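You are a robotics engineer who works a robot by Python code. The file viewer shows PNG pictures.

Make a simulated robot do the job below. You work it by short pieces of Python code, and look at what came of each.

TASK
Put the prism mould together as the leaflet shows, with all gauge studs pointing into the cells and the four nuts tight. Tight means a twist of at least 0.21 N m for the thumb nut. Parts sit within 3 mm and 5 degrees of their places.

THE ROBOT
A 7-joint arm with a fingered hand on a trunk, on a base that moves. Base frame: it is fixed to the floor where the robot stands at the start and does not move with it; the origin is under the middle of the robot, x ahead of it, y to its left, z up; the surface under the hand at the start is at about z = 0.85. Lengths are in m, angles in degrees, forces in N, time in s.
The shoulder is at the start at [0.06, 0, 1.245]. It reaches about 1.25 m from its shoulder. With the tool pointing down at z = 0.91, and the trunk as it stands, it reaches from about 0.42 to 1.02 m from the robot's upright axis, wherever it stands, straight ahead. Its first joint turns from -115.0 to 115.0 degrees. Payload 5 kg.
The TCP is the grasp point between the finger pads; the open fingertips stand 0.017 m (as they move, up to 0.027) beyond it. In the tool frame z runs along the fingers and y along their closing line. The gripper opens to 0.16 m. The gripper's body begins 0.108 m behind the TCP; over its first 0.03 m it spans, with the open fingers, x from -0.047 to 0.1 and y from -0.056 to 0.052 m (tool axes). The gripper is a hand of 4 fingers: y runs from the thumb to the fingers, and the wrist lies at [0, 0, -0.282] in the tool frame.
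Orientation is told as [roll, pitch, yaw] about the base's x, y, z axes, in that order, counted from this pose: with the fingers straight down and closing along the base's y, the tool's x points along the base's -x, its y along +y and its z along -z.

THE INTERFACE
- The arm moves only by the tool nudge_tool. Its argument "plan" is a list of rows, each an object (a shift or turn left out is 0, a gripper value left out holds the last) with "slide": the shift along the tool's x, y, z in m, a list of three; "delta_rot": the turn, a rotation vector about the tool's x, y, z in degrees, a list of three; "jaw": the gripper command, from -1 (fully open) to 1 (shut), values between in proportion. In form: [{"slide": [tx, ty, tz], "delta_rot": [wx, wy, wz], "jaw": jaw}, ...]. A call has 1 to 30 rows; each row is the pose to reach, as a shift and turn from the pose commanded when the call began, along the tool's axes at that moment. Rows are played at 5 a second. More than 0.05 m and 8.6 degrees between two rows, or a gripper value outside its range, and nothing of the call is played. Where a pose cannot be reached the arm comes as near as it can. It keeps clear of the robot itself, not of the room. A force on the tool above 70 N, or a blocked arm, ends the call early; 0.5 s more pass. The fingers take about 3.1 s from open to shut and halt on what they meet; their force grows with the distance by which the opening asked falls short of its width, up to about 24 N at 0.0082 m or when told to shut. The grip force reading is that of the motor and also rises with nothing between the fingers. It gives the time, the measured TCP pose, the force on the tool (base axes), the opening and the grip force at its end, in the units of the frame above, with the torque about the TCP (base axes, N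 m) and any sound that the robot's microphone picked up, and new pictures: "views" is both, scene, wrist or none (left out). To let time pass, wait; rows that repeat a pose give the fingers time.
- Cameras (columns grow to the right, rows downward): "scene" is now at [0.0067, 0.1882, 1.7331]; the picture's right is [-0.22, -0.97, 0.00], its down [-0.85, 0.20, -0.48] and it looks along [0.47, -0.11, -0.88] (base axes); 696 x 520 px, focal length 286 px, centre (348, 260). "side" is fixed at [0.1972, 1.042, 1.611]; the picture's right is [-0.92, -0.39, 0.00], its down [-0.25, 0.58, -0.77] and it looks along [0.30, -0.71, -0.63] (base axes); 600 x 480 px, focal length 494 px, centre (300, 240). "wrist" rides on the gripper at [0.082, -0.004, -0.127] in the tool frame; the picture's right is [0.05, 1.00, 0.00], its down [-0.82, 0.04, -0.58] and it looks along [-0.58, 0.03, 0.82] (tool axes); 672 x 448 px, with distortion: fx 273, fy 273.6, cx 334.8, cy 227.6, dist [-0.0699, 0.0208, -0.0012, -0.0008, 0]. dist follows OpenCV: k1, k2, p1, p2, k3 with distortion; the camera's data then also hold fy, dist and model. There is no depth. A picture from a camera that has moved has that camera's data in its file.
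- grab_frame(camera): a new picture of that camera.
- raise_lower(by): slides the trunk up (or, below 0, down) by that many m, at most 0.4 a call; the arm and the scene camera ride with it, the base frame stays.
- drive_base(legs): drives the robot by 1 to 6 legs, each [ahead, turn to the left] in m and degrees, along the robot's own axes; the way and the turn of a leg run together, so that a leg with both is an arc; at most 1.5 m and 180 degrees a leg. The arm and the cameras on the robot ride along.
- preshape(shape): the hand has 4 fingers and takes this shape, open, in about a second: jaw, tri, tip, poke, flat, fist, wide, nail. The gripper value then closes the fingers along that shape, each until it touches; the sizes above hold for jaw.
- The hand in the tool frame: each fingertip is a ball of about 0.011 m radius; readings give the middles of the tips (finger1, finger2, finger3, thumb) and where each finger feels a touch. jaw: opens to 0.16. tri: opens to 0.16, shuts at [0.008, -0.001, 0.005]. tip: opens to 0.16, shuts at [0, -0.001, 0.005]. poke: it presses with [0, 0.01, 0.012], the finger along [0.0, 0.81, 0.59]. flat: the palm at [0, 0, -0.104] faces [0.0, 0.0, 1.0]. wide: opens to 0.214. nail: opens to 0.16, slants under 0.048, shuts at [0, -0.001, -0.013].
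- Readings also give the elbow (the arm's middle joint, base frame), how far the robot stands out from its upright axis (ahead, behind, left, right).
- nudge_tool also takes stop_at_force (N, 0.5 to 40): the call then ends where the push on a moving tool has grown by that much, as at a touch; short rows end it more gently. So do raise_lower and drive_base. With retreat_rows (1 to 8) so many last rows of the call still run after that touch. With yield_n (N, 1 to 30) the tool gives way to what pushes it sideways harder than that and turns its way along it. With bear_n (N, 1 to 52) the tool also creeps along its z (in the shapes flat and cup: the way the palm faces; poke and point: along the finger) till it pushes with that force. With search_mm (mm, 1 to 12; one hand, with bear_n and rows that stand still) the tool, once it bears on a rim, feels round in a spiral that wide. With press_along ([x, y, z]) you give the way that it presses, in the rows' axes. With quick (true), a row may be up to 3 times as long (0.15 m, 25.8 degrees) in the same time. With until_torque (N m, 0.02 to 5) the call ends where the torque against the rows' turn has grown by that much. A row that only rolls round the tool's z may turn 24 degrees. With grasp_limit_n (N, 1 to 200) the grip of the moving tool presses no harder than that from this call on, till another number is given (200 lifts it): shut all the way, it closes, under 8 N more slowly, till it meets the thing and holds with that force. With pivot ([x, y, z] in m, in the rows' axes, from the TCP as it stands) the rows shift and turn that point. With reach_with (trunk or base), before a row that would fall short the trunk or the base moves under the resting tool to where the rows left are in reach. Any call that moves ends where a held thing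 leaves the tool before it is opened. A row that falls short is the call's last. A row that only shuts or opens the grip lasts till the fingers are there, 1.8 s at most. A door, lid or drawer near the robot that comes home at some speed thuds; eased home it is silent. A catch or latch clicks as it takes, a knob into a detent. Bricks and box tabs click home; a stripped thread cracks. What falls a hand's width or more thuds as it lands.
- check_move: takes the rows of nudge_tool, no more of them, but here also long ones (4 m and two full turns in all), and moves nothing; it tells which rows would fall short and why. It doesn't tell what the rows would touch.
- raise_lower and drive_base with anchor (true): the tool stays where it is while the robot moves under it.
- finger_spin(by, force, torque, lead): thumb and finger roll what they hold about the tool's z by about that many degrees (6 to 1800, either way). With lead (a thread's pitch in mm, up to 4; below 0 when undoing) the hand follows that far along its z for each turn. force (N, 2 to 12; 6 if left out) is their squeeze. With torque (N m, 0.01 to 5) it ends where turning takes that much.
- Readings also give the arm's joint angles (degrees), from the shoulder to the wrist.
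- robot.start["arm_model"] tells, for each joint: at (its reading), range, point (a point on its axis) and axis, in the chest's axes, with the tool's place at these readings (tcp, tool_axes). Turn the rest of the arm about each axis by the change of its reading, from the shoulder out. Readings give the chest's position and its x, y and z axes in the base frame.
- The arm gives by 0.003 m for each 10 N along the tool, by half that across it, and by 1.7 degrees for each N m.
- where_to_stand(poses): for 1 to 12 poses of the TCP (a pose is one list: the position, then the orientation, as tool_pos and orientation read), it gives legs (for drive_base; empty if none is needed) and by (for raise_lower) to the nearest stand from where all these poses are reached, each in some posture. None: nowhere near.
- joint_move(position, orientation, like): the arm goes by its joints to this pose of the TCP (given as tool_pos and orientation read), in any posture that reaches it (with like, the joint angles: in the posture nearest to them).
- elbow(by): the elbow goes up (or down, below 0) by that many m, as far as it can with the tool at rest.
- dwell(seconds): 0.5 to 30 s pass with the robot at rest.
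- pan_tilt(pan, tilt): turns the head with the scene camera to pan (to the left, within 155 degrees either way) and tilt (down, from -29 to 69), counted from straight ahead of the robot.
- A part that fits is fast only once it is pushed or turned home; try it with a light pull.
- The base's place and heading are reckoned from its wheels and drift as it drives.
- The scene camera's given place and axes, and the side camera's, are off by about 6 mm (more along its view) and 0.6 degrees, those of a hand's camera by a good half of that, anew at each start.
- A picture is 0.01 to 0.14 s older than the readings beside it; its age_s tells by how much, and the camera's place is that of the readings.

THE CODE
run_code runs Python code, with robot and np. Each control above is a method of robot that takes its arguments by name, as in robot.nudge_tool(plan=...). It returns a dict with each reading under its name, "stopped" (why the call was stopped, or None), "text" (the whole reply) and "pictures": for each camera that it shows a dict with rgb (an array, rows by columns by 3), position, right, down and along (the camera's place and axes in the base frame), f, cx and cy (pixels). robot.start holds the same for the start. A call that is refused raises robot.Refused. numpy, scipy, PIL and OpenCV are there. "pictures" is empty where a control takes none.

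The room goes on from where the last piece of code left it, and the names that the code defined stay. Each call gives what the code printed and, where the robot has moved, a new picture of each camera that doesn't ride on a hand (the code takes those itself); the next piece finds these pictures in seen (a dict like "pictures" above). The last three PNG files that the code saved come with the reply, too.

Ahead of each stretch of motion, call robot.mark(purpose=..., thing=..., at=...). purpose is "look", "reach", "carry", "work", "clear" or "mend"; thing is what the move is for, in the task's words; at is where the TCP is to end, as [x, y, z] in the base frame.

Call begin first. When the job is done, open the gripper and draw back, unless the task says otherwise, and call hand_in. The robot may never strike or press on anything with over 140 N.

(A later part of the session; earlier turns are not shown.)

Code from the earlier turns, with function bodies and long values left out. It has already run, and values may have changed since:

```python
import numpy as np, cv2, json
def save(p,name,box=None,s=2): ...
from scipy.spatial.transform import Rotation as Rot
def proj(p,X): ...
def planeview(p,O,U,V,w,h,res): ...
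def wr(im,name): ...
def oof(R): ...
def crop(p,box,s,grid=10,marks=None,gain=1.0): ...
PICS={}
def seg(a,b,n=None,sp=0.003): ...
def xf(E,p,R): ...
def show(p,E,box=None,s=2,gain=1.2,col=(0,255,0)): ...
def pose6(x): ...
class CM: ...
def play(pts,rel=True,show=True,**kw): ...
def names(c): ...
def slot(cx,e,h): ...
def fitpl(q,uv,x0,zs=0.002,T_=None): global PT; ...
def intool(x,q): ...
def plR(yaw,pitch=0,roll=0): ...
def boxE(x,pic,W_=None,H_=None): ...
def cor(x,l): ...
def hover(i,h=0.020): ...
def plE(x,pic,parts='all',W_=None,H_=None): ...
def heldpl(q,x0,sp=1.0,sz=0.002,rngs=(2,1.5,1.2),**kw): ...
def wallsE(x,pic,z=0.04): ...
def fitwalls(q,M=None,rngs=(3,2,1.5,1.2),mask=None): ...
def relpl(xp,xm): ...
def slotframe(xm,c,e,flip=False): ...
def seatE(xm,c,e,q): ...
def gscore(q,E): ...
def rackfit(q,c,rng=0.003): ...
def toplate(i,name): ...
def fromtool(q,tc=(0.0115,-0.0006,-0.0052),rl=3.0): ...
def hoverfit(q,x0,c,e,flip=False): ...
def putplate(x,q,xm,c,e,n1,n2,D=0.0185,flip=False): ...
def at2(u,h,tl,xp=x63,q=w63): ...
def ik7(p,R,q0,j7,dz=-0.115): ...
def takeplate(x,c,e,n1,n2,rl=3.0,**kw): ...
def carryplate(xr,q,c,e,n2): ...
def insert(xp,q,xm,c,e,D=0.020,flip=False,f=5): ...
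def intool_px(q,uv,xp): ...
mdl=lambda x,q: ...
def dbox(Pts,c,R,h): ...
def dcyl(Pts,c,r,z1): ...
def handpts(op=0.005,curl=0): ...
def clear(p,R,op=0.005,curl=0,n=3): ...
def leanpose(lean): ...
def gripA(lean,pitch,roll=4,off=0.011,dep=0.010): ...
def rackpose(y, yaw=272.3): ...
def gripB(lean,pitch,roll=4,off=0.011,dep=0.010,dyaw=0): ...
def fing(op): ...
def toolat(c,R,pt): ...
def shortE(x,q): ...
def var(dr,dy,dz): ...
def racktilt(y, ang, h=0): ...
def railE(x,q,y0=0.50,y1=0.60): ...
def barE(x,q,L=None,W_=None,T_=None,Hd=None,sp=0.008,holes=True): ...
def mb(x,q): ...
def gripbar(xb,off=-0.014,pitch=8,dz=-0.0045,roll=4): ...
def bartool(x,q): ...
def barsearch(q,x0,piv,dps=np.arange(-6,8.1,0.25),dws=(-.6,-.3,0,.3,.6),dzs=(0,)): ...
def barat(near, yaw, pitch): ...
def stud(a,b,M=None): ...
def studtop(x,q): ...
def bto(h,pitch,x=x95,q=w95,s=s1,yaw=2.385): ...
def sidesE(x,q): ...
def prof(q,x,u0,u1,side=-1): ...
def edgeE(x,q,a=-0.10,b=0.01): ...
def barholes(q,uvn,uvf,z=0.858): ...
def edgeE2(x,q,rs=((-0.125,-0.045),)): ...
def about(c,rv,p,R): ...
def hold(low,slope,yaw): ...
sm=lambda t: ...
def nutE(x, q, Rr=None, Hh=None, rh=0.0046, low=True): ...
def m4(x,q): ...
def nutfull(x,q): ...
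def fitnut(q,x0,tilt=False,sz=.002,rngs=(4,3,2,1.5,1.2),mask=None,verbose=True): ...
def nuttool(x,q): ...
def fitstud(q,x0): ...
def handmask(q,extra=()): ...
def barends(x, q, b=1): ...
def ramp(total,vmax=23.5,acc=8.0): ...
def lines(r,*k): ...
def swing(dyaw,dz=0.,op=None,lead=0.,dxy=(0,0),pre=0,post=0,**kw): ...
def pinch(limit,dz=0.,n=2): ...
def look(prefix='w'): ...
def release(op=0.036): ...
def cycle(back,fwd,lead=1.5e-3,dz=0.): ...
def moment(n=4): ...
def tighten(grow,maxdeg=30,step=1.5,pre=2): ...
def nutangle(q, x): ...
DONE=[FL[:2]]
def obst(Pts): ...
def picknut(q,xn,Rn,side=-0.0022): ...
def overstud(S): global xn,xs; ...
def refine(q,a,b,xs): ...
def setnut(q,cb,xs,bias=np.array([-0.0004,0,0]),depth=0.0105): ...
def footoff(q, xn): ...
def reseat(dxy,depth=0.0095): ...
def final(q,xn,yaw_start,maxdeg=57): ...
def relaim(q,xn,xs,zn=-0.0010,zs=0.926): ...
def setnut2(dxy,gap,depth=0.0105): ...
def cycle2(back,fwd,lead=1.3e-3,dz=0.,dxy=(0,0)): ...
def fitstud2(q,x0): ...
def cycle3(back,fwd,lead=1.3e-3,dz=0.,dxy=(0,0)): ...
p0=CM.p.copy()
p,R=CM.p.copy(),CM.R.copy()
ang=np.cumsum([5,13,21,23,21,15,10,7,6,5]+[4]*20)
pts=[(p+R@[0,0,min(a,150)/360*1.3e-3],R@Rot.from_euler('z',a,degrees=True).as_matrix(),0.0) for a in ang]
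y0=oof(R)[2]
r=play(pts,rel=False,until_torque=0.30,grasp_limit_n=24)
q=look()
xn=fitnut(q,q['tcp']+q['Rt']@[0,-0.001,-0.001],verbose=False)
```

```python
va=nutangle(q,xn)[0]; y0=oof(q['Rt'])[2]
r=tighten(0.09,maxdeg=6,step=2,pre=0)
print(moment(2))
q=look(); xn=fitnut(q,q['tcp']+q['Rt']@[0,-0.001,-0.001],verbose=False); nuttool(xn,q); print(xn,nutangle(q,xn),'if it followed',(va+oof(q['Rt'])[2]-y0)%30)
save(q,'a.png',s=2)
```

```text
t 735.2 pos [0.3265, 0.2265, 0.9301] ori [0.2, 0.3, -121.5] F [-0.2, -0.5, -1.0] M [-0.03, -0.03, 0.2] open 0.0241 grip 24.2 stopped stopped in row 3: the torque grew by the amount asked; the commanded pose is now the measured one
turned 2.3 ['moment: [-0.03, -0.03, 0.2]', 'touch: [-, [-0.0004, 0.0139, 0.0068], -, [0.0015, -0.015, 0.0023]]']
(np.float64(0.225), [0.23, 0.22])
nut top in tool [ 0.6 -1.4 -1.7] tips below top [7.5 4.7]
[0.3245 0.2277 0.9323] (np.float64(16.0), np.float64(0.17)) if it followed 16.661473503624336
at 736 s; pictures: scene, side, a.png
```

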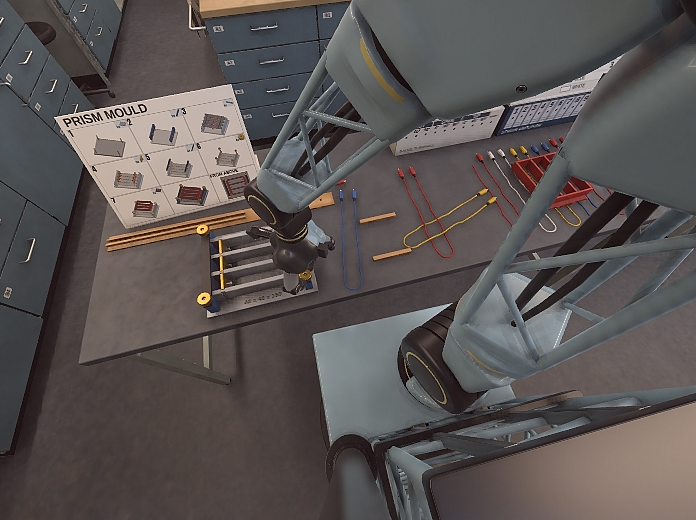

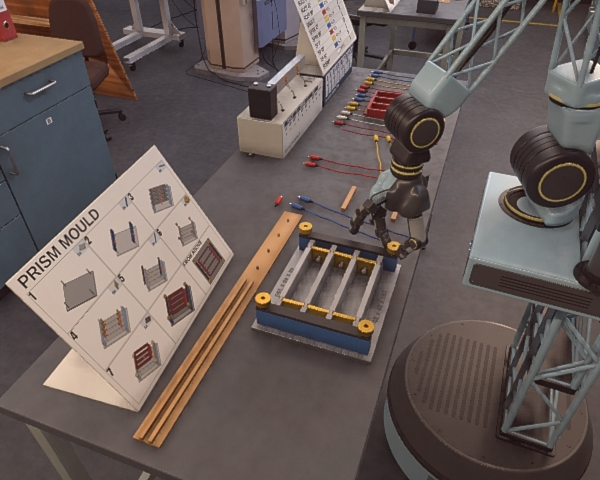

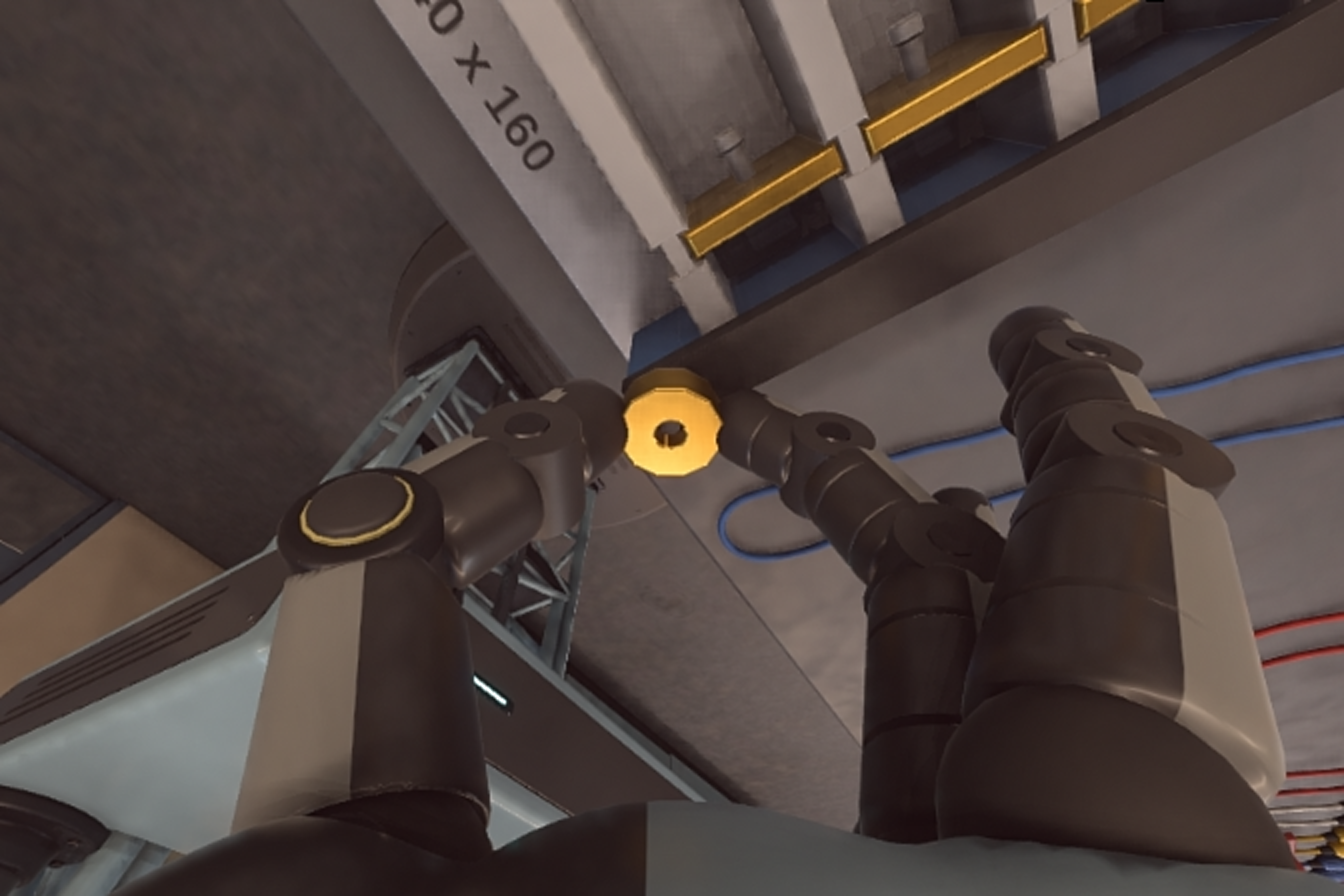

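```python
va=nutangle(q,xn)[0]; y0=oof(q['Rt'])[2]
p,R=CM.p.copy(),CM.R.copy()
r=play([(p,R@Rot.from_euler('z',a,degrees=True).as_matrix(),0.0) for a in (1.5,3,4.5,6,7.5,9,9)],rel=False,until_torque=0.22,grasp_limit_n=24); print(lines(r,'touch','sound','heard'))
print(moment(2))
q=look(); xn=fitnut(q,q['tcp']+q['Rt']@[0,-0.001,-0.001],verbose=False); nuttool(xn,q); print(xn,nutangle(q,xn),'if it followed',(va+oof(q['Rt'])[2]-y0)%30)
```

```text
t 739.5 pos [0.3263, 0.2265, 0.9298] ori [0.4, 0.4, -130.4] F [-1.3, -1.2, 3.7] M [0.01, -0.03, 0.41] open 0.0241 grip 24.0 stopped None
['touch: [-, [-0.0021, 0.0132, 0.0057], -, [0.0022, -0.0147, 0.003]]']
(np.float64(0.395), [0.38, 0.41])
nut top in tool [ 0.6 -1.4 -1.9] tips below top [7.6 5. ]
[0.3255 0.2284 0.9327] (np.float64(9.2), np.float64(0.19)) if it followed 7.18690692388364
at 740 s; pictures: scene, side
```

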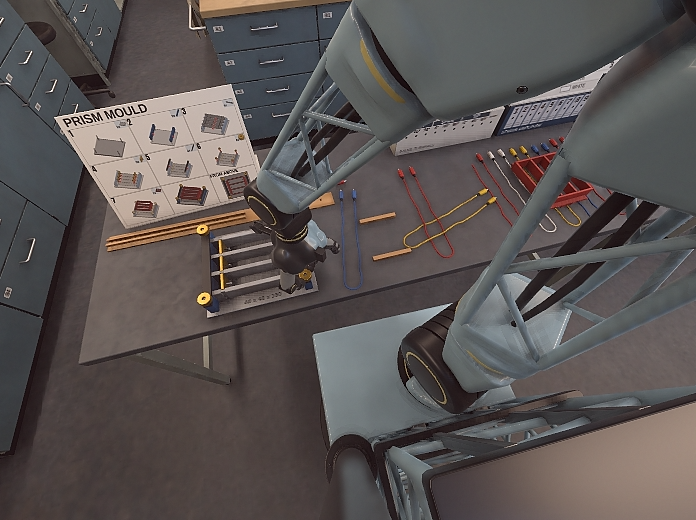

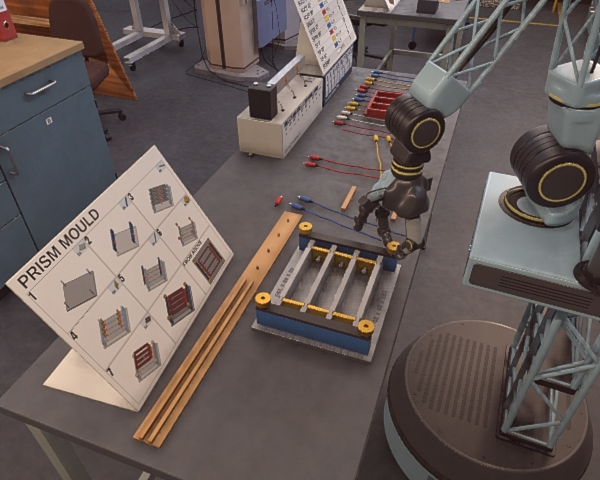

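```python
DONE.append(np.array([0.326,0.2272]))
HC=np.array([0.52,-0.578,0.88]); L=[]
for k,p in PICS.items():
    try: uv=proj(p,HC)
    except Exception as e: continue
    h,w=p['rgb'].shape[:2]
    if np.isfinite(uv).all() and 10<uv[0]<w-10 and 10<uv[1]<h-10:
        d=np.linalg.norm(p['position']-HC); pt=p['rgb'][int(uv[1])-6:int(uv[1])+7,int(uv[0])-6:int(uv[0])+7].reshape(-1,3).mean(0)
        L.append((round(d,3),k,p.get('cam'),uv.round().tolist(),p['position'].round(2).tolist(),round(pt[0]/(pt[1]+1),2)))
for l in sorted(L):
    if l[-1]>1.3: print(l)
```

```text
(np.float64(0.285), 'w33', 'wrist', [499.0, 237.0], [0.34, -0.47, 1.08], np.float64(1.43))
(np.float64(0.387), 'w7', 'wrist', [230.0, 400.0], [0.61, -0.22, 1.01], np.float64(1.67))
(np.float64(0.42), 'w6', 'wrist', [247.0, 342.0], [0.61, -0.22, 1.09], np.float64(2.5))
(np.float64(0.633), 'w24', 'wrist', [191.0, 424.0], [0.72, -0.0, 1.05], np.float64(1.56))
(np.float64(0.794), 'w1', None, [230.0, 433.0], [0.7, 0.16, 1.09], np.float64(1.53))
(np.float64(0.851), 'w109', 'wrist', [151.0, 421.0], [0.93, 0.16, 0.98], np.float64(1.37))
(np.float64(0.851), 'w110', 'wrist', [151.0, 420.0], [0.93, 0.16, 0.99], np.float64(1.34))
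(np.float64(0.853), 'w111', 'wrist', [163.0, 408.0], [0.92, 0.16, 1.01], np.float64(1.34))
(np.float64(0.853), 'w112', 'wrist', [163.0, 408.0], [0.92, 0.16, 1.01], np.float64(1.34))
(np.float64(1.04), 'w40', 'wrist', [307.0, 427.0], [0.28, 0.43, 1.01], np.float64(1.44))
(np.float64(1.182), 's48', 'scene', [537.0, 192.0], [0.01, 0.19, 1.62], np.float64(2.15))
(np.float64(1.182), 's53', 'scene', [537.0, 192.0], [0.01, 0.19, 1.62], np.float64(2.12))
(np.float64(1.182), 's98', 'scene', [537.0, 192.0], [0.01, 0.19, 1.62], np.float64(1.72))
(np.float64(1.182), 'sc98', 'scene', [537.0, 192.0], [0.01, 0.19, 1.62], np.float64(1.72))
(np.float64(1.257), 'scene0', 'scene', [519.0, 213.0], [0.01, 0.19, 1.73], np.float64(2.1))
(np.float64(1.258), 'scene1', 'scene', [519.0, 214.0], [0.01, 0.19, 1.73], np.float64(2.06))
(np.float64(1.258), 'scene2', 'scene', [519.0, 214.0], [0.01, 0.19, 1.74], np.float64(2.09))
(np.float64(1.26), 'scene3', 'scene', [519.0, 214.0], [0.01, 0.19, 1.74], np.float64(2.11))
(np.float64(1.807), 'd53', 'side', [395.0, 105.0], [0.2, 1.04, 1.61], np.float64(2.33))
(np.float64(1.807), 'd98', 'side', [395.0, 105.0], [0.2, 1.04, 1.61], np.float64(1.83))
(np.float64(1.807), 'sd102', 'side', [395.0, 105.0], [0.2, 1.04, 1.61], np.float64(2.35))
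(np.float64(1.807), 'sd103', 'side', [395.0, 105.0], [0.2, 1.04, 1.61], np.float64(2.35))
(np.float64(1.807), 'sd112', 'side', [395.0, 105.0], [0.2, 1.04, 1.61], np.float64(2.31))
(np.float64(1.807), 'sd118', 'side', [395.0, 105.0], [0.2, 1.04, 1.61], np.float64(2.32))
(np.float64(1.807), 'sd128', 'side', [395.0, 105.0], [0.2, 1.04, 1.61], np.float64(2.35))
(np.float64(1.807), 'sd129', 'side', [395.0, 105.0], [0.2, 1.04, 1.61], np.float64(2.36))
(np.float64(1.807), 'sd130', 'side', [395.0, 105.0], [0.2, 1.04, 1.61], np.float64(2.32))
(np.float64(1.807), 'sd131', 'side', [395.0, 105.0], [0.2, 1.04, 1.61], np.float64(2.37))
(np.float64(1.807), 'sd136', 'side', [395.0, 105.0], [0.2, 1.04, 1.61], np.float64(2.31))
(np.float64(1.807), 'sd140', 'side', [395.0, 105.0], [0.2, 1.04, 1.61], np.float64(2.38))
(np.float64(1.807), 'sd141', 'side', [395.0, 105.0], [0.2, 1.04, 1.61], np.float64(2.37))
(np.float64(1.807), 'sd98', 'side', [395.0, 105.0], [0.2, 1.04, 1.61], np.float64(1.83))
(np.float64(1.807), 'sd99', 'side', [395.0, 105.0], [0.2, 1.04, 1.61], np.float64(2.34))
(np.float64(1.807), 'side0', 'side', [395.0, 105.0], [0.2, 1.04, 1.61], np.float64(2.41))
(np.float64(1.807), 'side1', 'side', [395.0, 105.0], [0.2, 1.04, 1.61], np.float64(2.38))
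(np.float64(1.807), 'side2', 'side', [395.0, 105.0], [0.2, 1.04, 1.61], np.float64(1.41))
(np.float64(1.807), 'side3', 'side', [395.0, 105.0], [0.2, 1.04, 1.61], np.float64(1.49))
(np.float64(1.807), 'side5', 'side', [395.0, 105.0], [0.2, 1.04, 1.61], np.float64(2.38))
at 740 s; pictures: none, as the robot has not moved
```

```python
wr(crop(PICS['w33'],(400,130,620,350),5,grid=20,gain=1.3),'a.png')
wr(np.vstack([crop(PICS['w6'],(170,295,330,400),7,grid=20,gain=1.3),crop(PICS['w7'],(150,365,310,440),7,grid=20,gain=1.3)]),'b.png')
wr(crop(PICS['s53'],(495,155,585,235),11,grid=10,gain=1.3),'c.png')
```

```text
at 740 s; pictures: a.png, b.png, c.png
```

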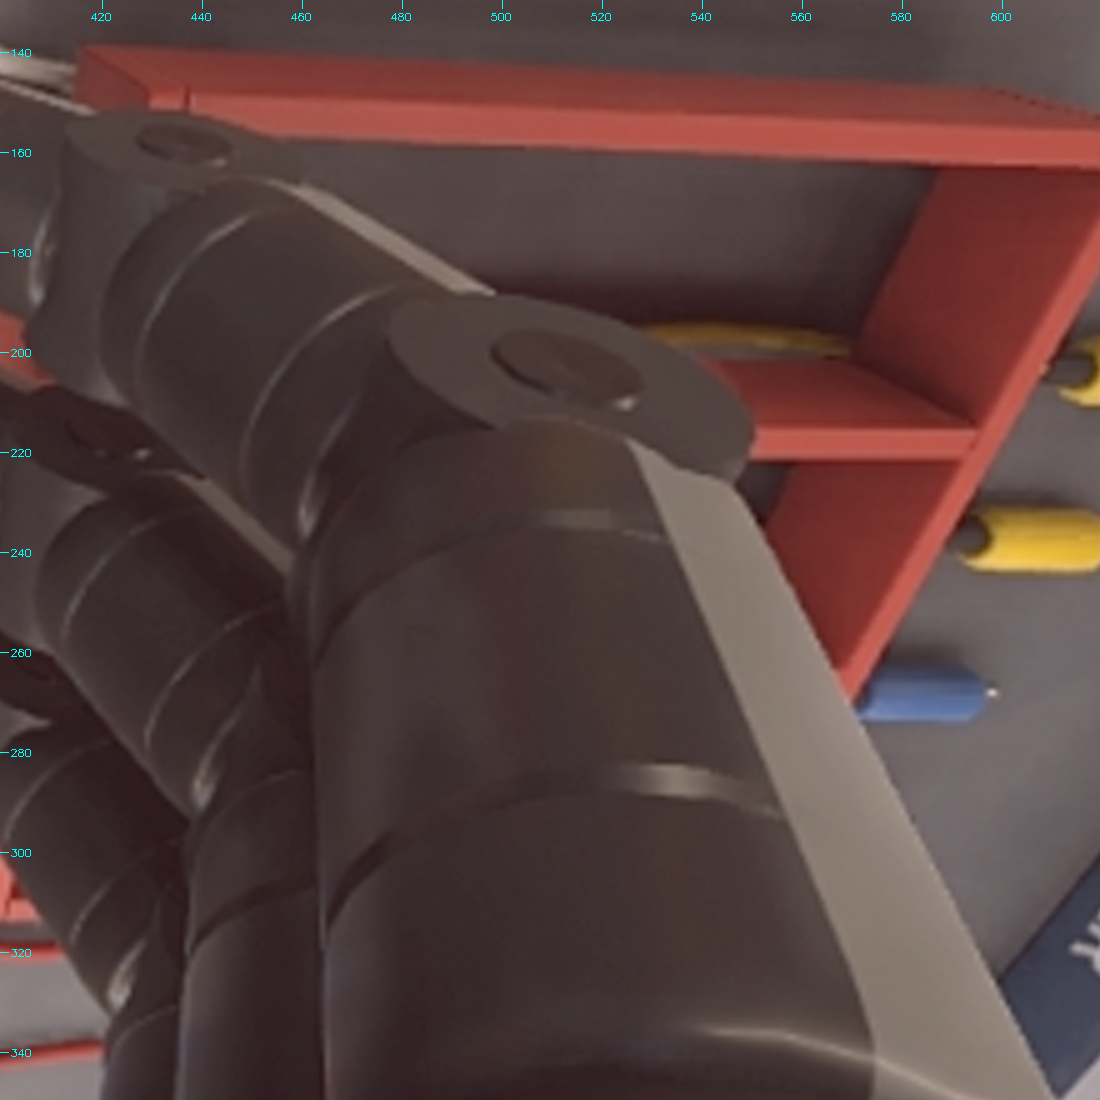

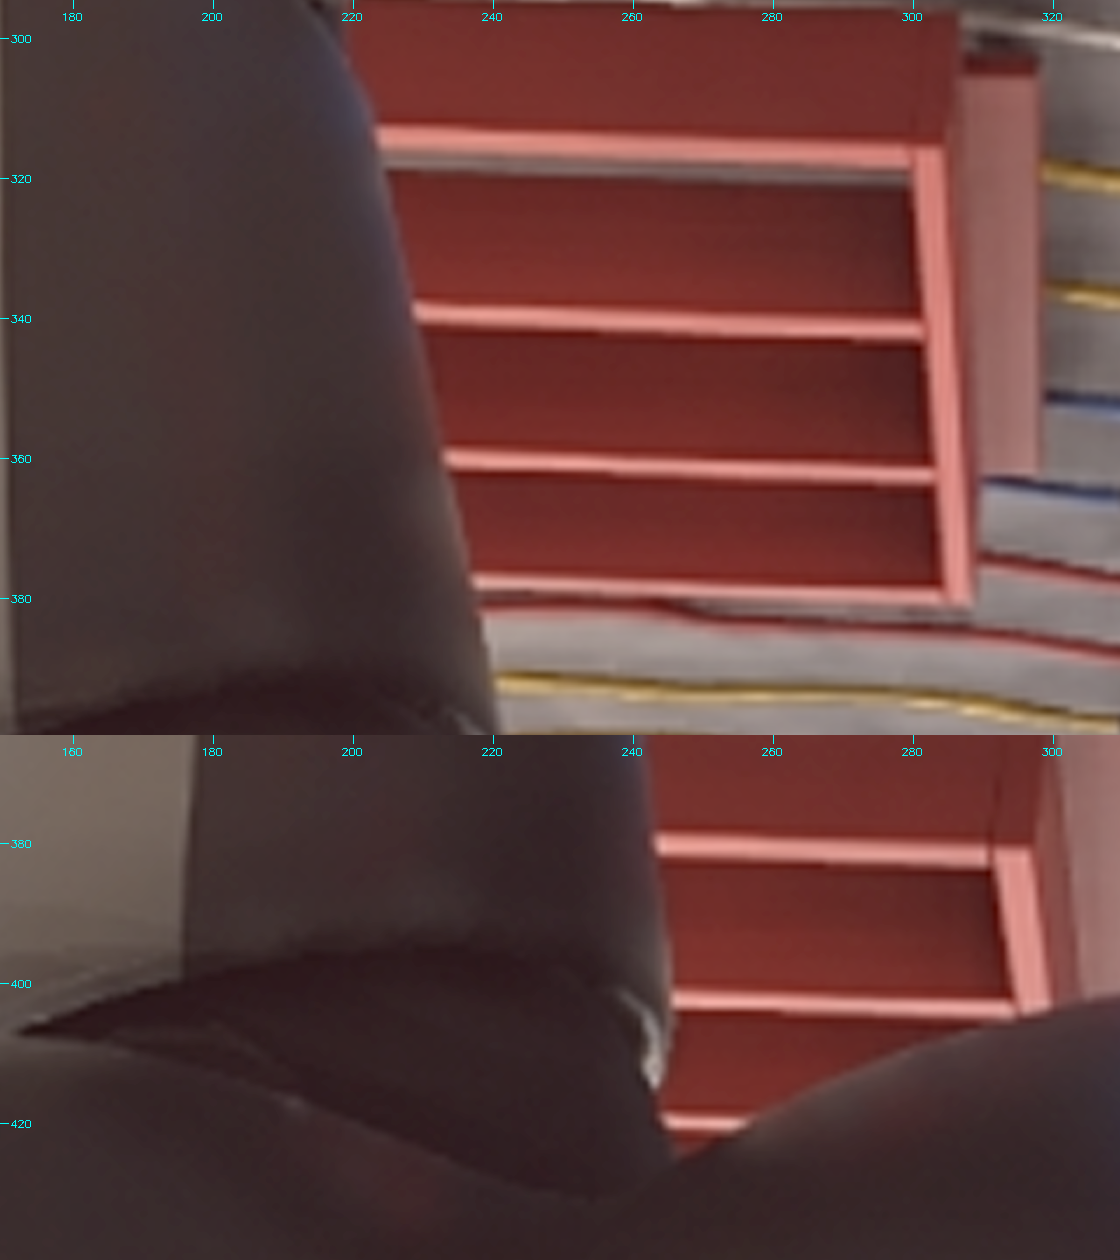

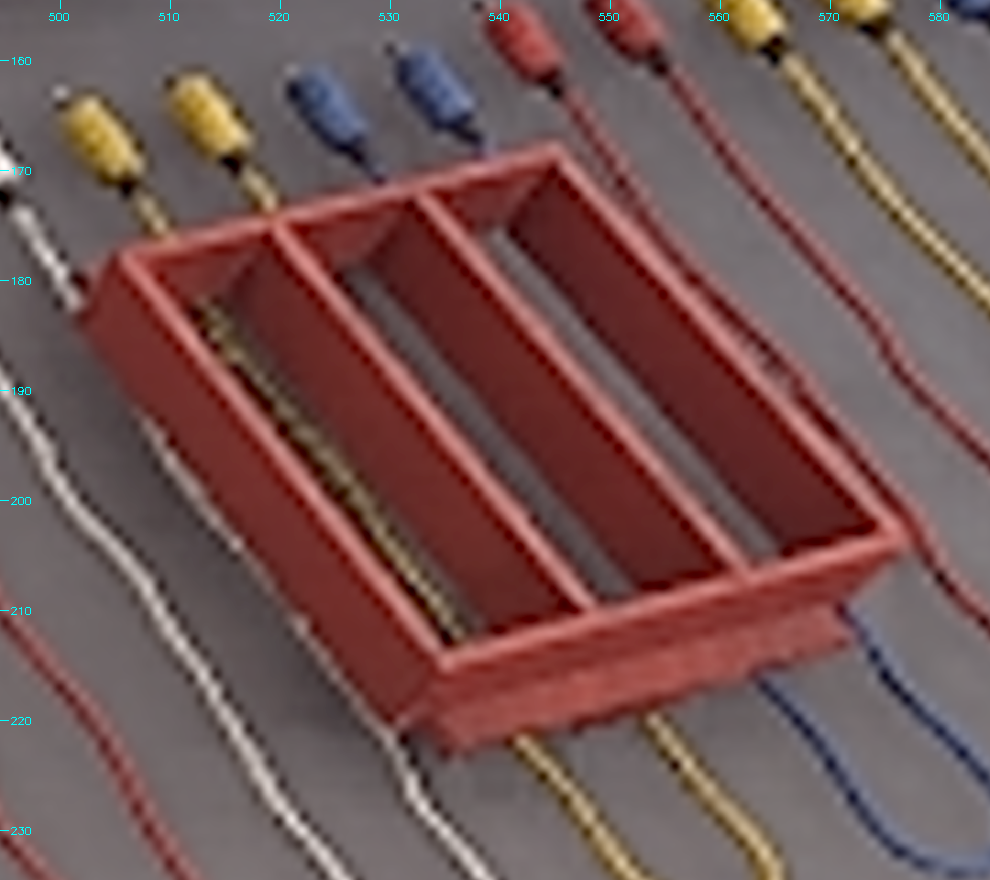

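```python
a=np.array([0.678,0.305,0.85]); b=np.array([0.632,0.731,0.85]); u=(a-b)/np.linalg.norm(a-b); n_=np.array([-u[1],u[0],0]); n_=n_*np.sign(n_[0]); up=n_*0.58+np.array([0,0,1]); up/=np.linalg.norm(up)
Lf=[]
for k,p in PICS.items():
    c=a-u*0.075+up*0.05
    try: uv=proj(p,c)
    except Exception: continue
    h,w=p['rgb'].shape[:2]
    if np.isfinite(uv).all() and 20<uv[0]<w-20 and 20<uv[1]<h-20 and p.get('cam','wrist')=='wrist':
        Lf.append((round(np.linalg.norm(p['position']-c),3),k,uv.round().tolist()))
Lf.sort(); print(Lf[:25])
ims=[planeview(PICS[k],a-u*0.16+up*0.11,u,-up,0.16,0.11,0.0005) for d,k,uv in Lf[:16]]
wr(np.vstack([np.hstack(ims[i:i+4]) for i in range(0,16,4)]),'a.png')
```

```text
[(np.float64(0.162), 'w50', [140.0, 150.0]), (np.float64(0.184), 'w49', [174.0, 140.0]), (np.float64(0.186), 'w51', [171.0, 133.0]), (np.float64(0.216), 'w82', [175.0, 424.0]), (np.float64(0.217), 'w133', [395.0, 340.0]), (np.float64(0.219), 'w134', [396.0, 339.0]), (np.float64(0.233), 'w132', [390.0, 306.0]), (np.float64(0.236), 'w52', [182.0, 145.0]), (np.float64(0.239), 'w152', [475.0, 341.0]), (np.float64(0.242), 'w153', [477.0, 339.0]), (np.float64(0.246), 'w83', [189.0, 372.0]), (np.float64(0.25), 'w151', [463.0, 316.0]), (np.float64(0.251), 'w81', [176.0, 357.0]), (np.float64(0.26), 'w15', [624.0, 215.0]), (np.float64(0.285), 'w14', [579.0, 180.0]), (np.float64(0.286), 'w13', [583.0, 186.0]), (np.float64(0.321), 'w146', [243.0, 334.0]), (np.float64(0.321), 'w147', [243.0, 334.0]), (np.float64(0.323), 'w137', [238.0, 328.0]), (np.float64(0.324), 'w148', [270.0, 343.0]), (np.float64(0.326), 'w136', [241.0, 321.0]), (np.float64(0.327), 'w149', [302.0, 348.0]), (np.float64(0.328), 'w150', [333.0, 348.0]), (np.float64(0.33), 'w22', [624.0, 143.0]), (np.float64(0.338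), 'w21', [600.0, 141.0])]
at 740 s; pictures: a.png
```

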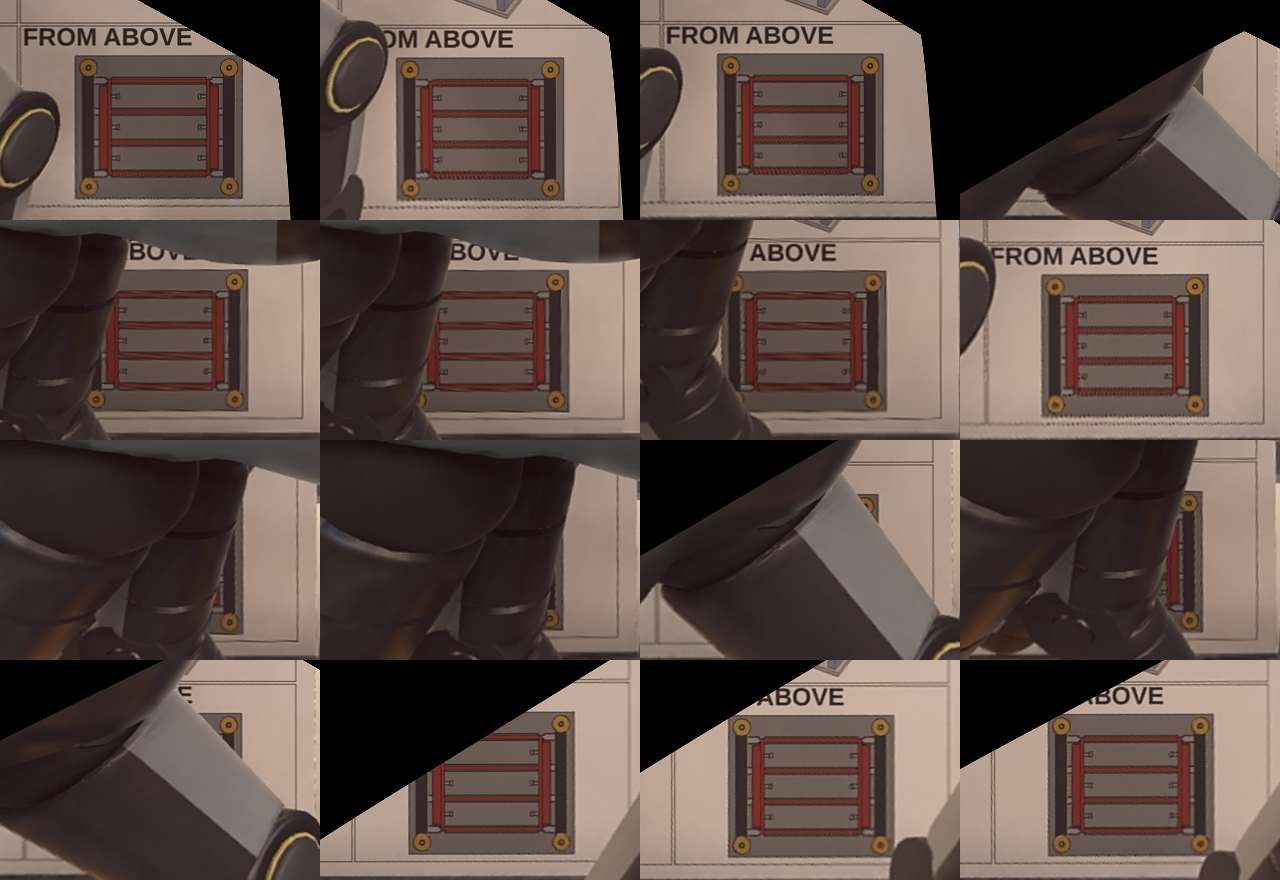

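```python
wr(planeview(PICS['w50'],a-u*0.128+up*0.087,u,-up,0.095,0.082,0.00008),'a.png')
best=[]
for k,p in PICS.items():
    c=a-u*0.35+up*0.05
    try: uv=proj(p,c)
    except Exception: continue
    h,w=p['rgb'].shape[:2]
    if np.isfinite(uv).all() and 20<uv[0]<w-20 and 20<uv[1]<h-20 and p.get('cam','wrist')=='wrist':
        best.append((round(np.linalg.norm(p['position']-c),3),k))
best.sort(); print(best[:12])
ims=[planeview(PICS[k],a-u*0.43+up*0.11,u,-up,0.29,0.11,0.0005) for d,k in best[:10]]
wr(np.vstack([np.hstack(ims[i:i+2]) for i in range(0,10,2)]),'b.png')
```

```text
[(np.float64(0.148), 'w67'), (np.float64(0.176), 'w66'), (np.float64(0.18), 'w87'), (np.float64(0.182), 'w61'), (np.float64(0.2), 'w86'), (np.float64(0.206), 'w60'), (np.float64(0.214), 'w85'), (np.float64(0.215), 'w84'), (np.float64(0.231), 'w55'), (np.float64(0.243), 'w56'), (np.float64(0.245), 'w54'), (np.float64(0.292), 'w76')]
at 740 s; pictures: a.png, b.png
```

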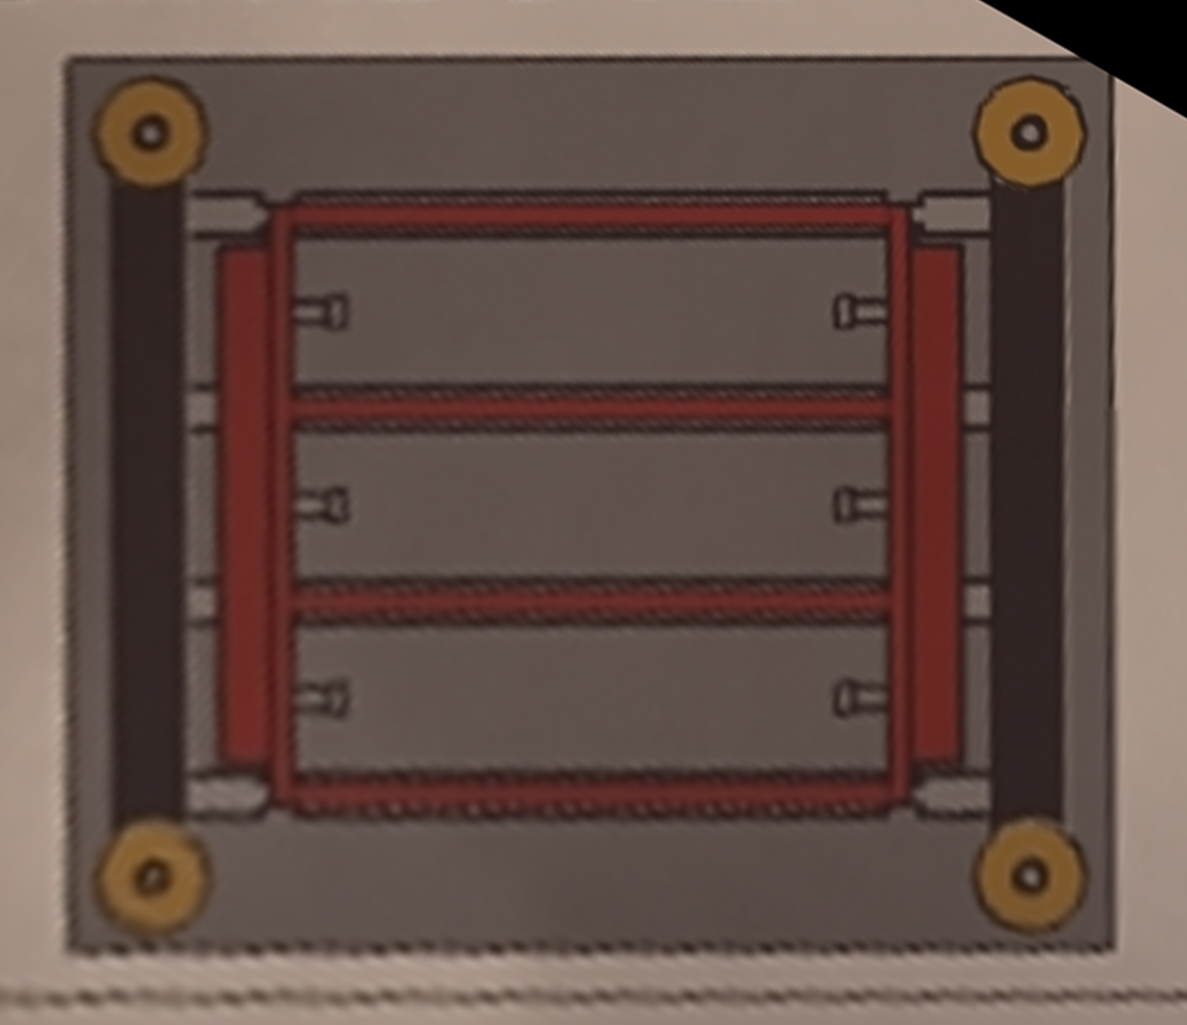

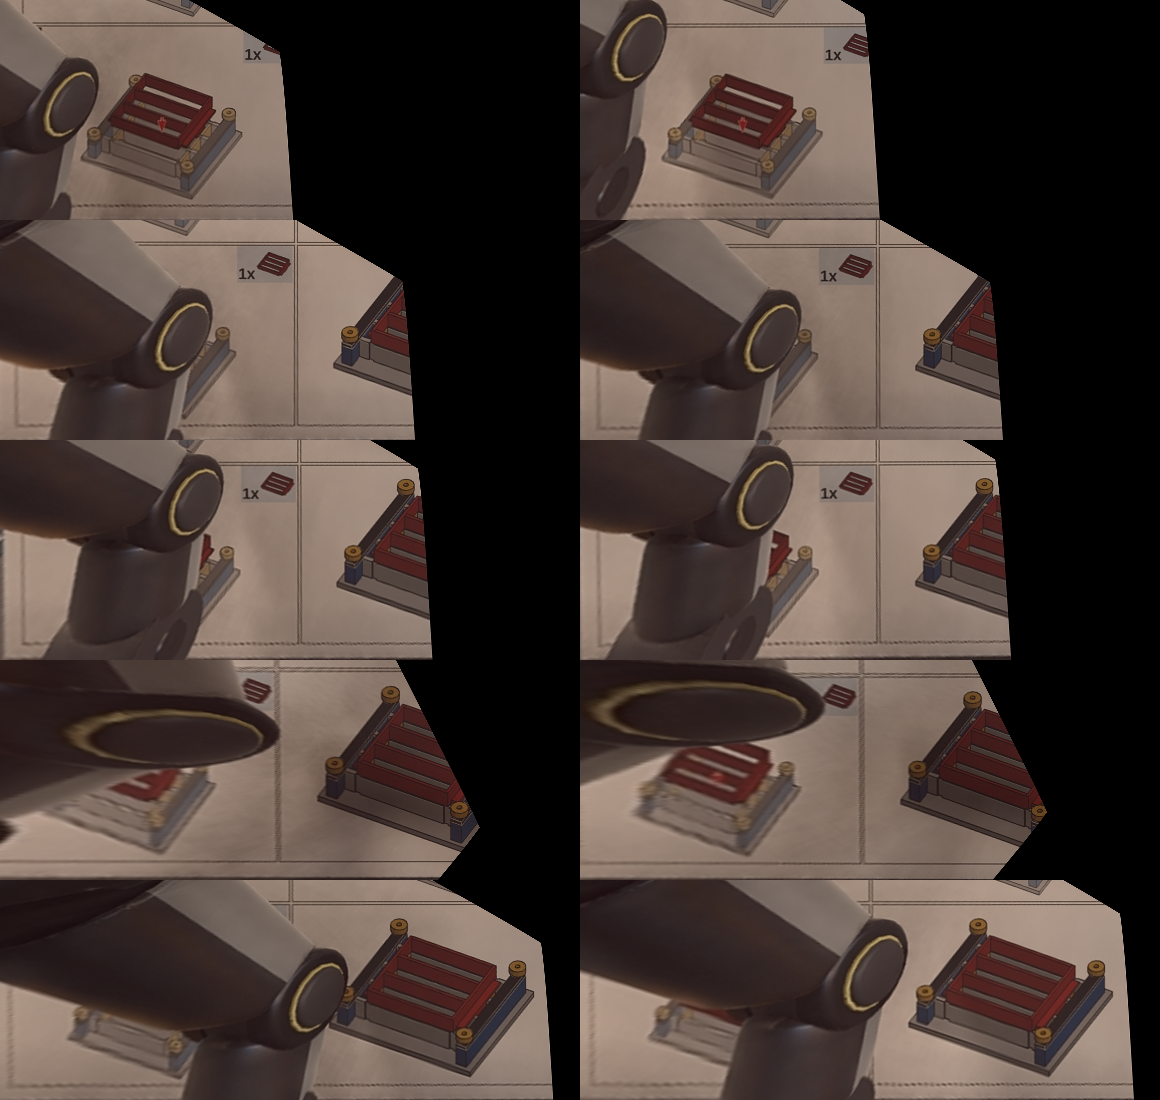

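```python
for op in (0.058,0.066,0.072):
    H_=handpts(op,0); print(op,'finger',[(round(h[1]*1000),round(h[2]*1000),round(h[3]*1000)) for h in H_[0:9]]); print('   thumb',[(round(h[1]*1000),round(h[2]*1000),round(h[3]*1000)) for h in H_[15:25]])
HD=dict(L=0.086,W=0.081,t=0.006,H=0.040,pitch=0.052)
def hopboxes(d=HD):
    L,W,t,H,pt=d['L'],d['W'],d['t'],d['H'],d['pitch']
    B=[((-L+t,y-t/2,0),(L-t,y+t/2,H)) for y in (-W+t/2,-pt/2,pt/2,W-t/2)]+[((s*(L-t/2)-t/2,-W,0),(s*(L-t/2)+t/2,W,H)) for s in (-1,1)]+[((s*(L+.007)-.007,-.07,0),(s*(L+.007)+.007,.07,.004)) for s in (-1,1)]
    return np.array(B)
def hidden(Pts,c,B,eps=4e-4):
    d=c-Pts; h=np.zeros(len(Pts),bool)
    for lo,hi in B:
        with np.errstate(divide='ignore',invalid='ignore'):
            t0=(lo+eps-Pts)/d; t1=(hi-eps-Pts)/d
        tn=np.minimum(t0,t1).max(1); tf=np.maximum(t0,t1).min(1); h|=(tn<tf)&(tf>0)&(tn<1)
    return h
def hopE0(d=HD,sp=0.005,bottom=True):
    L,W,t,H,pt=d['L'],d['W'],d['t'],d['H'],d['pitch']; E=[]
    ys=[(-W+t,-pt/2-t/2),(-pt/2+t/2,pt/2-t/2),(pt/2+t/2,W-t)]
    for z in (H,0) if bottom else (H,):
        for y0,y1 in ys:
            for y in (y0,y1): E.append(seg((-L+t+.002,y,z),(L-t-.002,y,z),n=26))
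            for s in (-1,1): E.append(seg((s*(L-t),y0+.002,z),(s*(L-t),y1-.002,z),n=9))
        for s in (-1,1):
            E.append(seg((-L+.002,s*W,z),(L-.002,s*W,z),n=28))
            if z>0: E.append(seg((s*L,-W+.002,z),(s*L,W-.002,z),n=28))
    for s in (-1,1): E.append(seg((s*(L+.014),-.068,.004),(s*(L+.014),.068,.004),n=20))
    return np.vstack(E)
def hopvis(x,p,d=HD,**k):
    po,Ro=pose6(x); return ~hidden(hopE0(d,**k)[:,:3],Ro.T@(p['position']-po),hopboxes(d))
def hopE(x,p,d=HD,vis=None,**k):
    po,Ro=pose6(x); E=hopE0(d,**k); return xf(E[hopvis(x,p,d,**k) if vis is None else vis],po,Ro)
xh=np.array([0.518,-0.578,0.851,0,0,4.5])
wr(show(PICS['w33'],hopE(xh,PICS['w33']),(380,110,660,350),s=4,gain=1.3),'a.png')
wr(show(PICS['w6'],hopE(xh,PICS['w6']),(170,280,340,400),s=7,gain=1.3),'b.png')
wr(show(PICS['s53'],hopE(xh,PICS['s53']),(495,155,585,235),s=11,gain=1.3),'c.png')
```

```text
0.058 finger [(39, 6, 10), (42, 1, 11), (45, -5, 11), (48, -10, 12), (51, -16, 12), (51, -16, 12), (53, -25, 13), (55, -34, 13), (57, -44, 13)]
   thumb [(-40, 4, 11), (-43, -2, 12), (-46, -8, 13), (-48, -15, 14), (-51, -21, 14), (-51, -21, 14), (-55, -30, 15), (-59, -38, 16), (-63, -47, 17), (-67, -56, 18)]
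0.066 finger [(42, 6, 10), (45, 1, 11), (48, -5, 11), (51, -10, 12), (54, -16, 12), (54, -16, 12), (56, -25, 13), (58, -34, 13), (60, -44, 13)]
   thumb [(-45, 4, 11), (-47, -2, 12), (-49, -8, 13), (-52, -15, 14), (-54, -21, 14), (-54, -21, 14), (-58, -30, 15), (-62, -38, 16), (-66, -47, 17), (-69, -56, 18)]
0.072 finger [(46, 6, 10), (48, 1, 11), (51, -5, 11), (54, -10, 12), (57, -16, 12), (57, -16, 12), (58, -25, 13), (60, -34, 13), (61, -44, 13)]
   thumb [(-47, 4, 11), (-50, -2, 12), (-52, -8, 13), (-55, -15, 14), (-57, -21, 14), (-57, -21, 14), (-61, -30, 15), (-64, -38, 16), (-68, -47, 17), (-71, -56, 18)]
at 740 s; pictures: a.png, b.png, c.png
```

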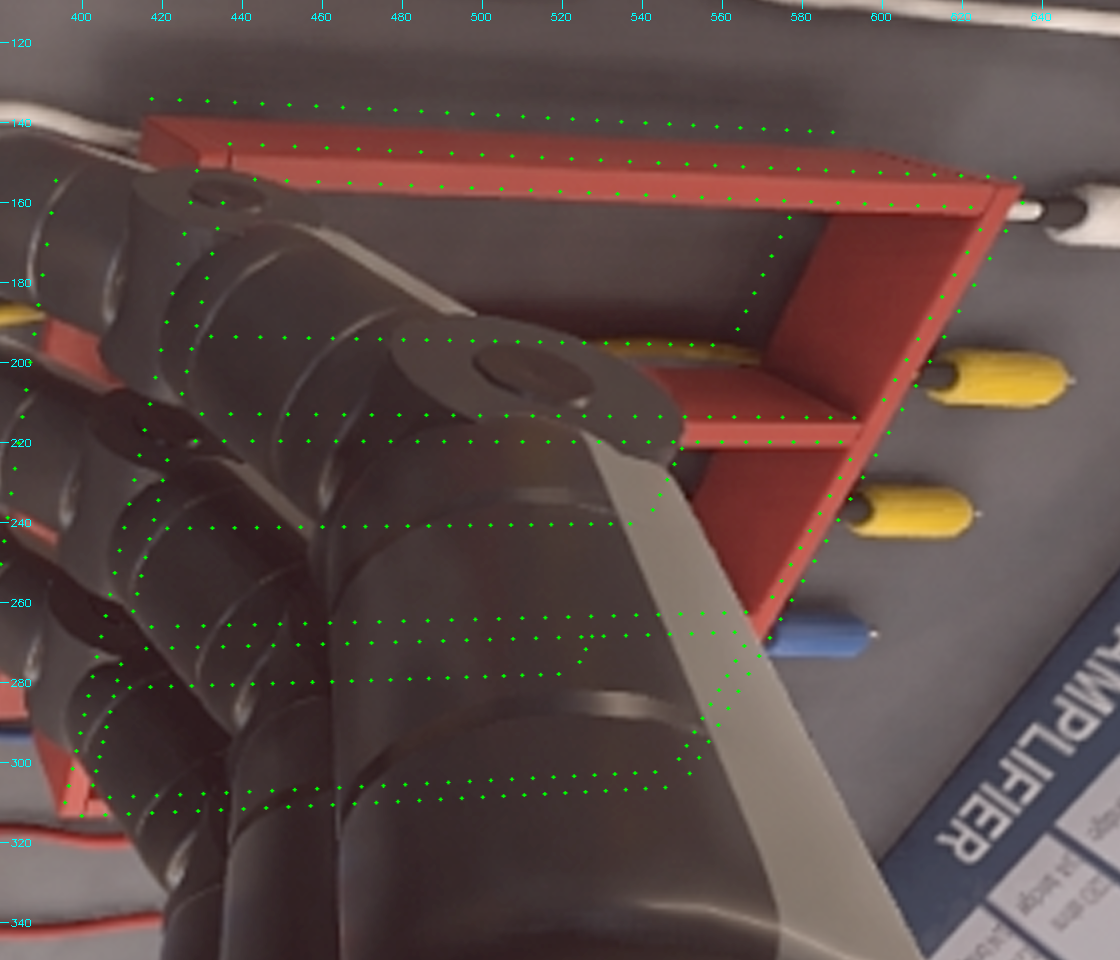

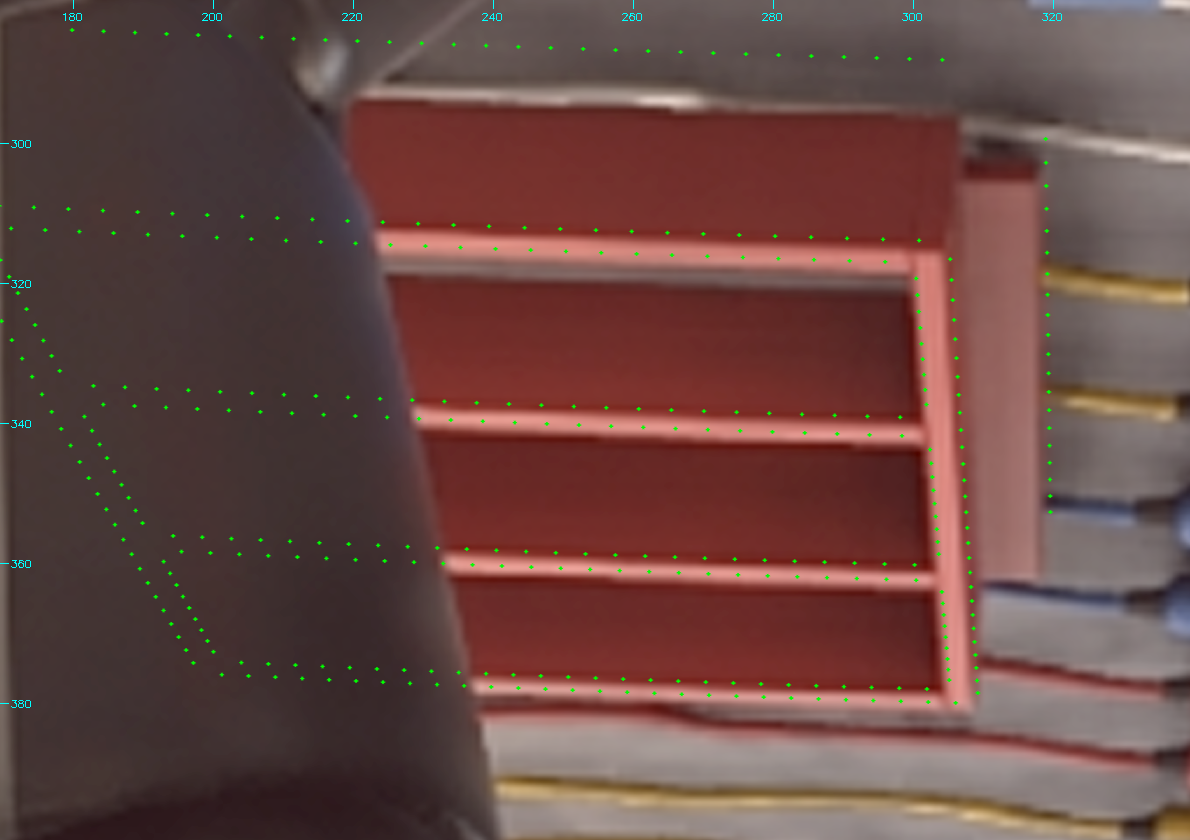

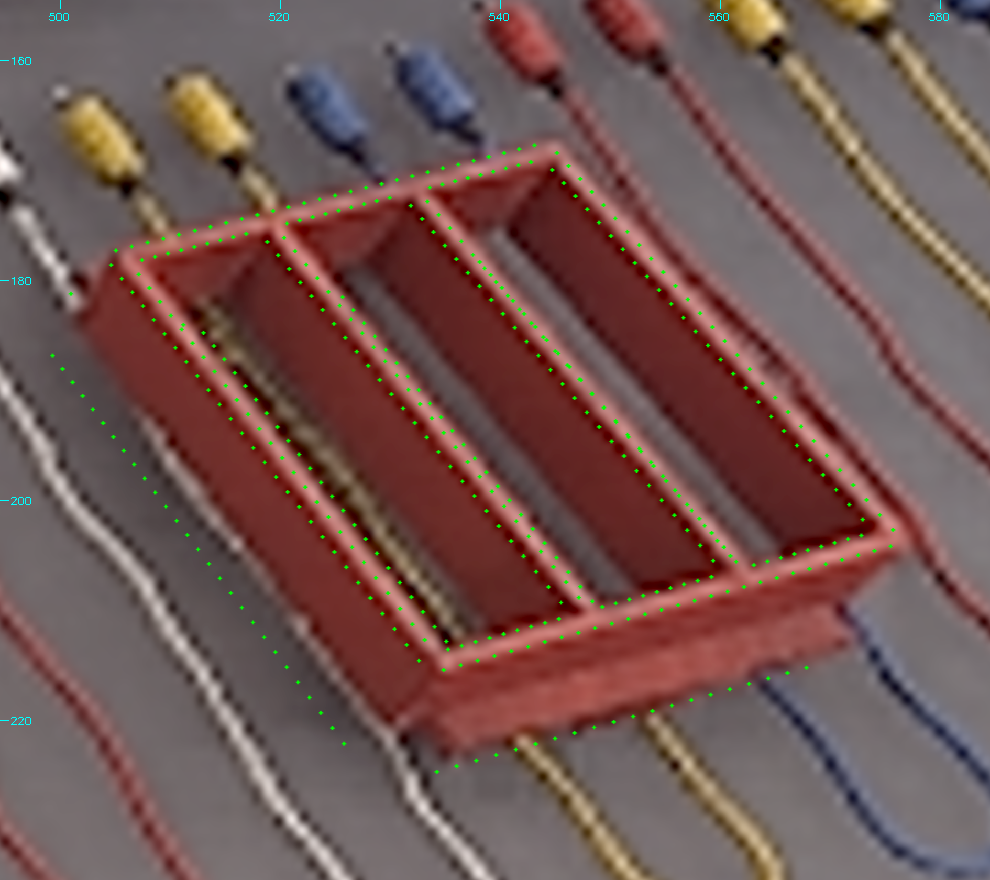

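```python
wr(np.vstack([crop(PICS['w7'],(235,340,335,410),11,grid=10,gain=1.6),crop(PICS['w6'],(260,283,360,323),11,grid=10,gain=1.6)]),'a.png')
wr(np.hstack([planeview(PICS['w67'],a-u*0.395+up*0.08,u,-up,0.09,0.07,0.00012),planeview(PICS['w86'],a-u*0.318+up*0.099,u,-up,0.036,0.0467,0.00008)[:583]]),'b.png')
wr(np.vstack([np.hstack([crop(PICS[k],(uv[0]-45,uv[1]-25,uv[0]+45,uv[1]+25),7,grid=20,gain=1.5) for k,uv in row]) for row in ([('w110',(151,420)),('w112',(163,408))],[('w24',(191,415)),('w40',(307,425))],[('sd141',(395,105)),('w1',(230,425))])]),'c.png')
```

```text
at 740 s; pictures: a.png, b.png, c.png
```

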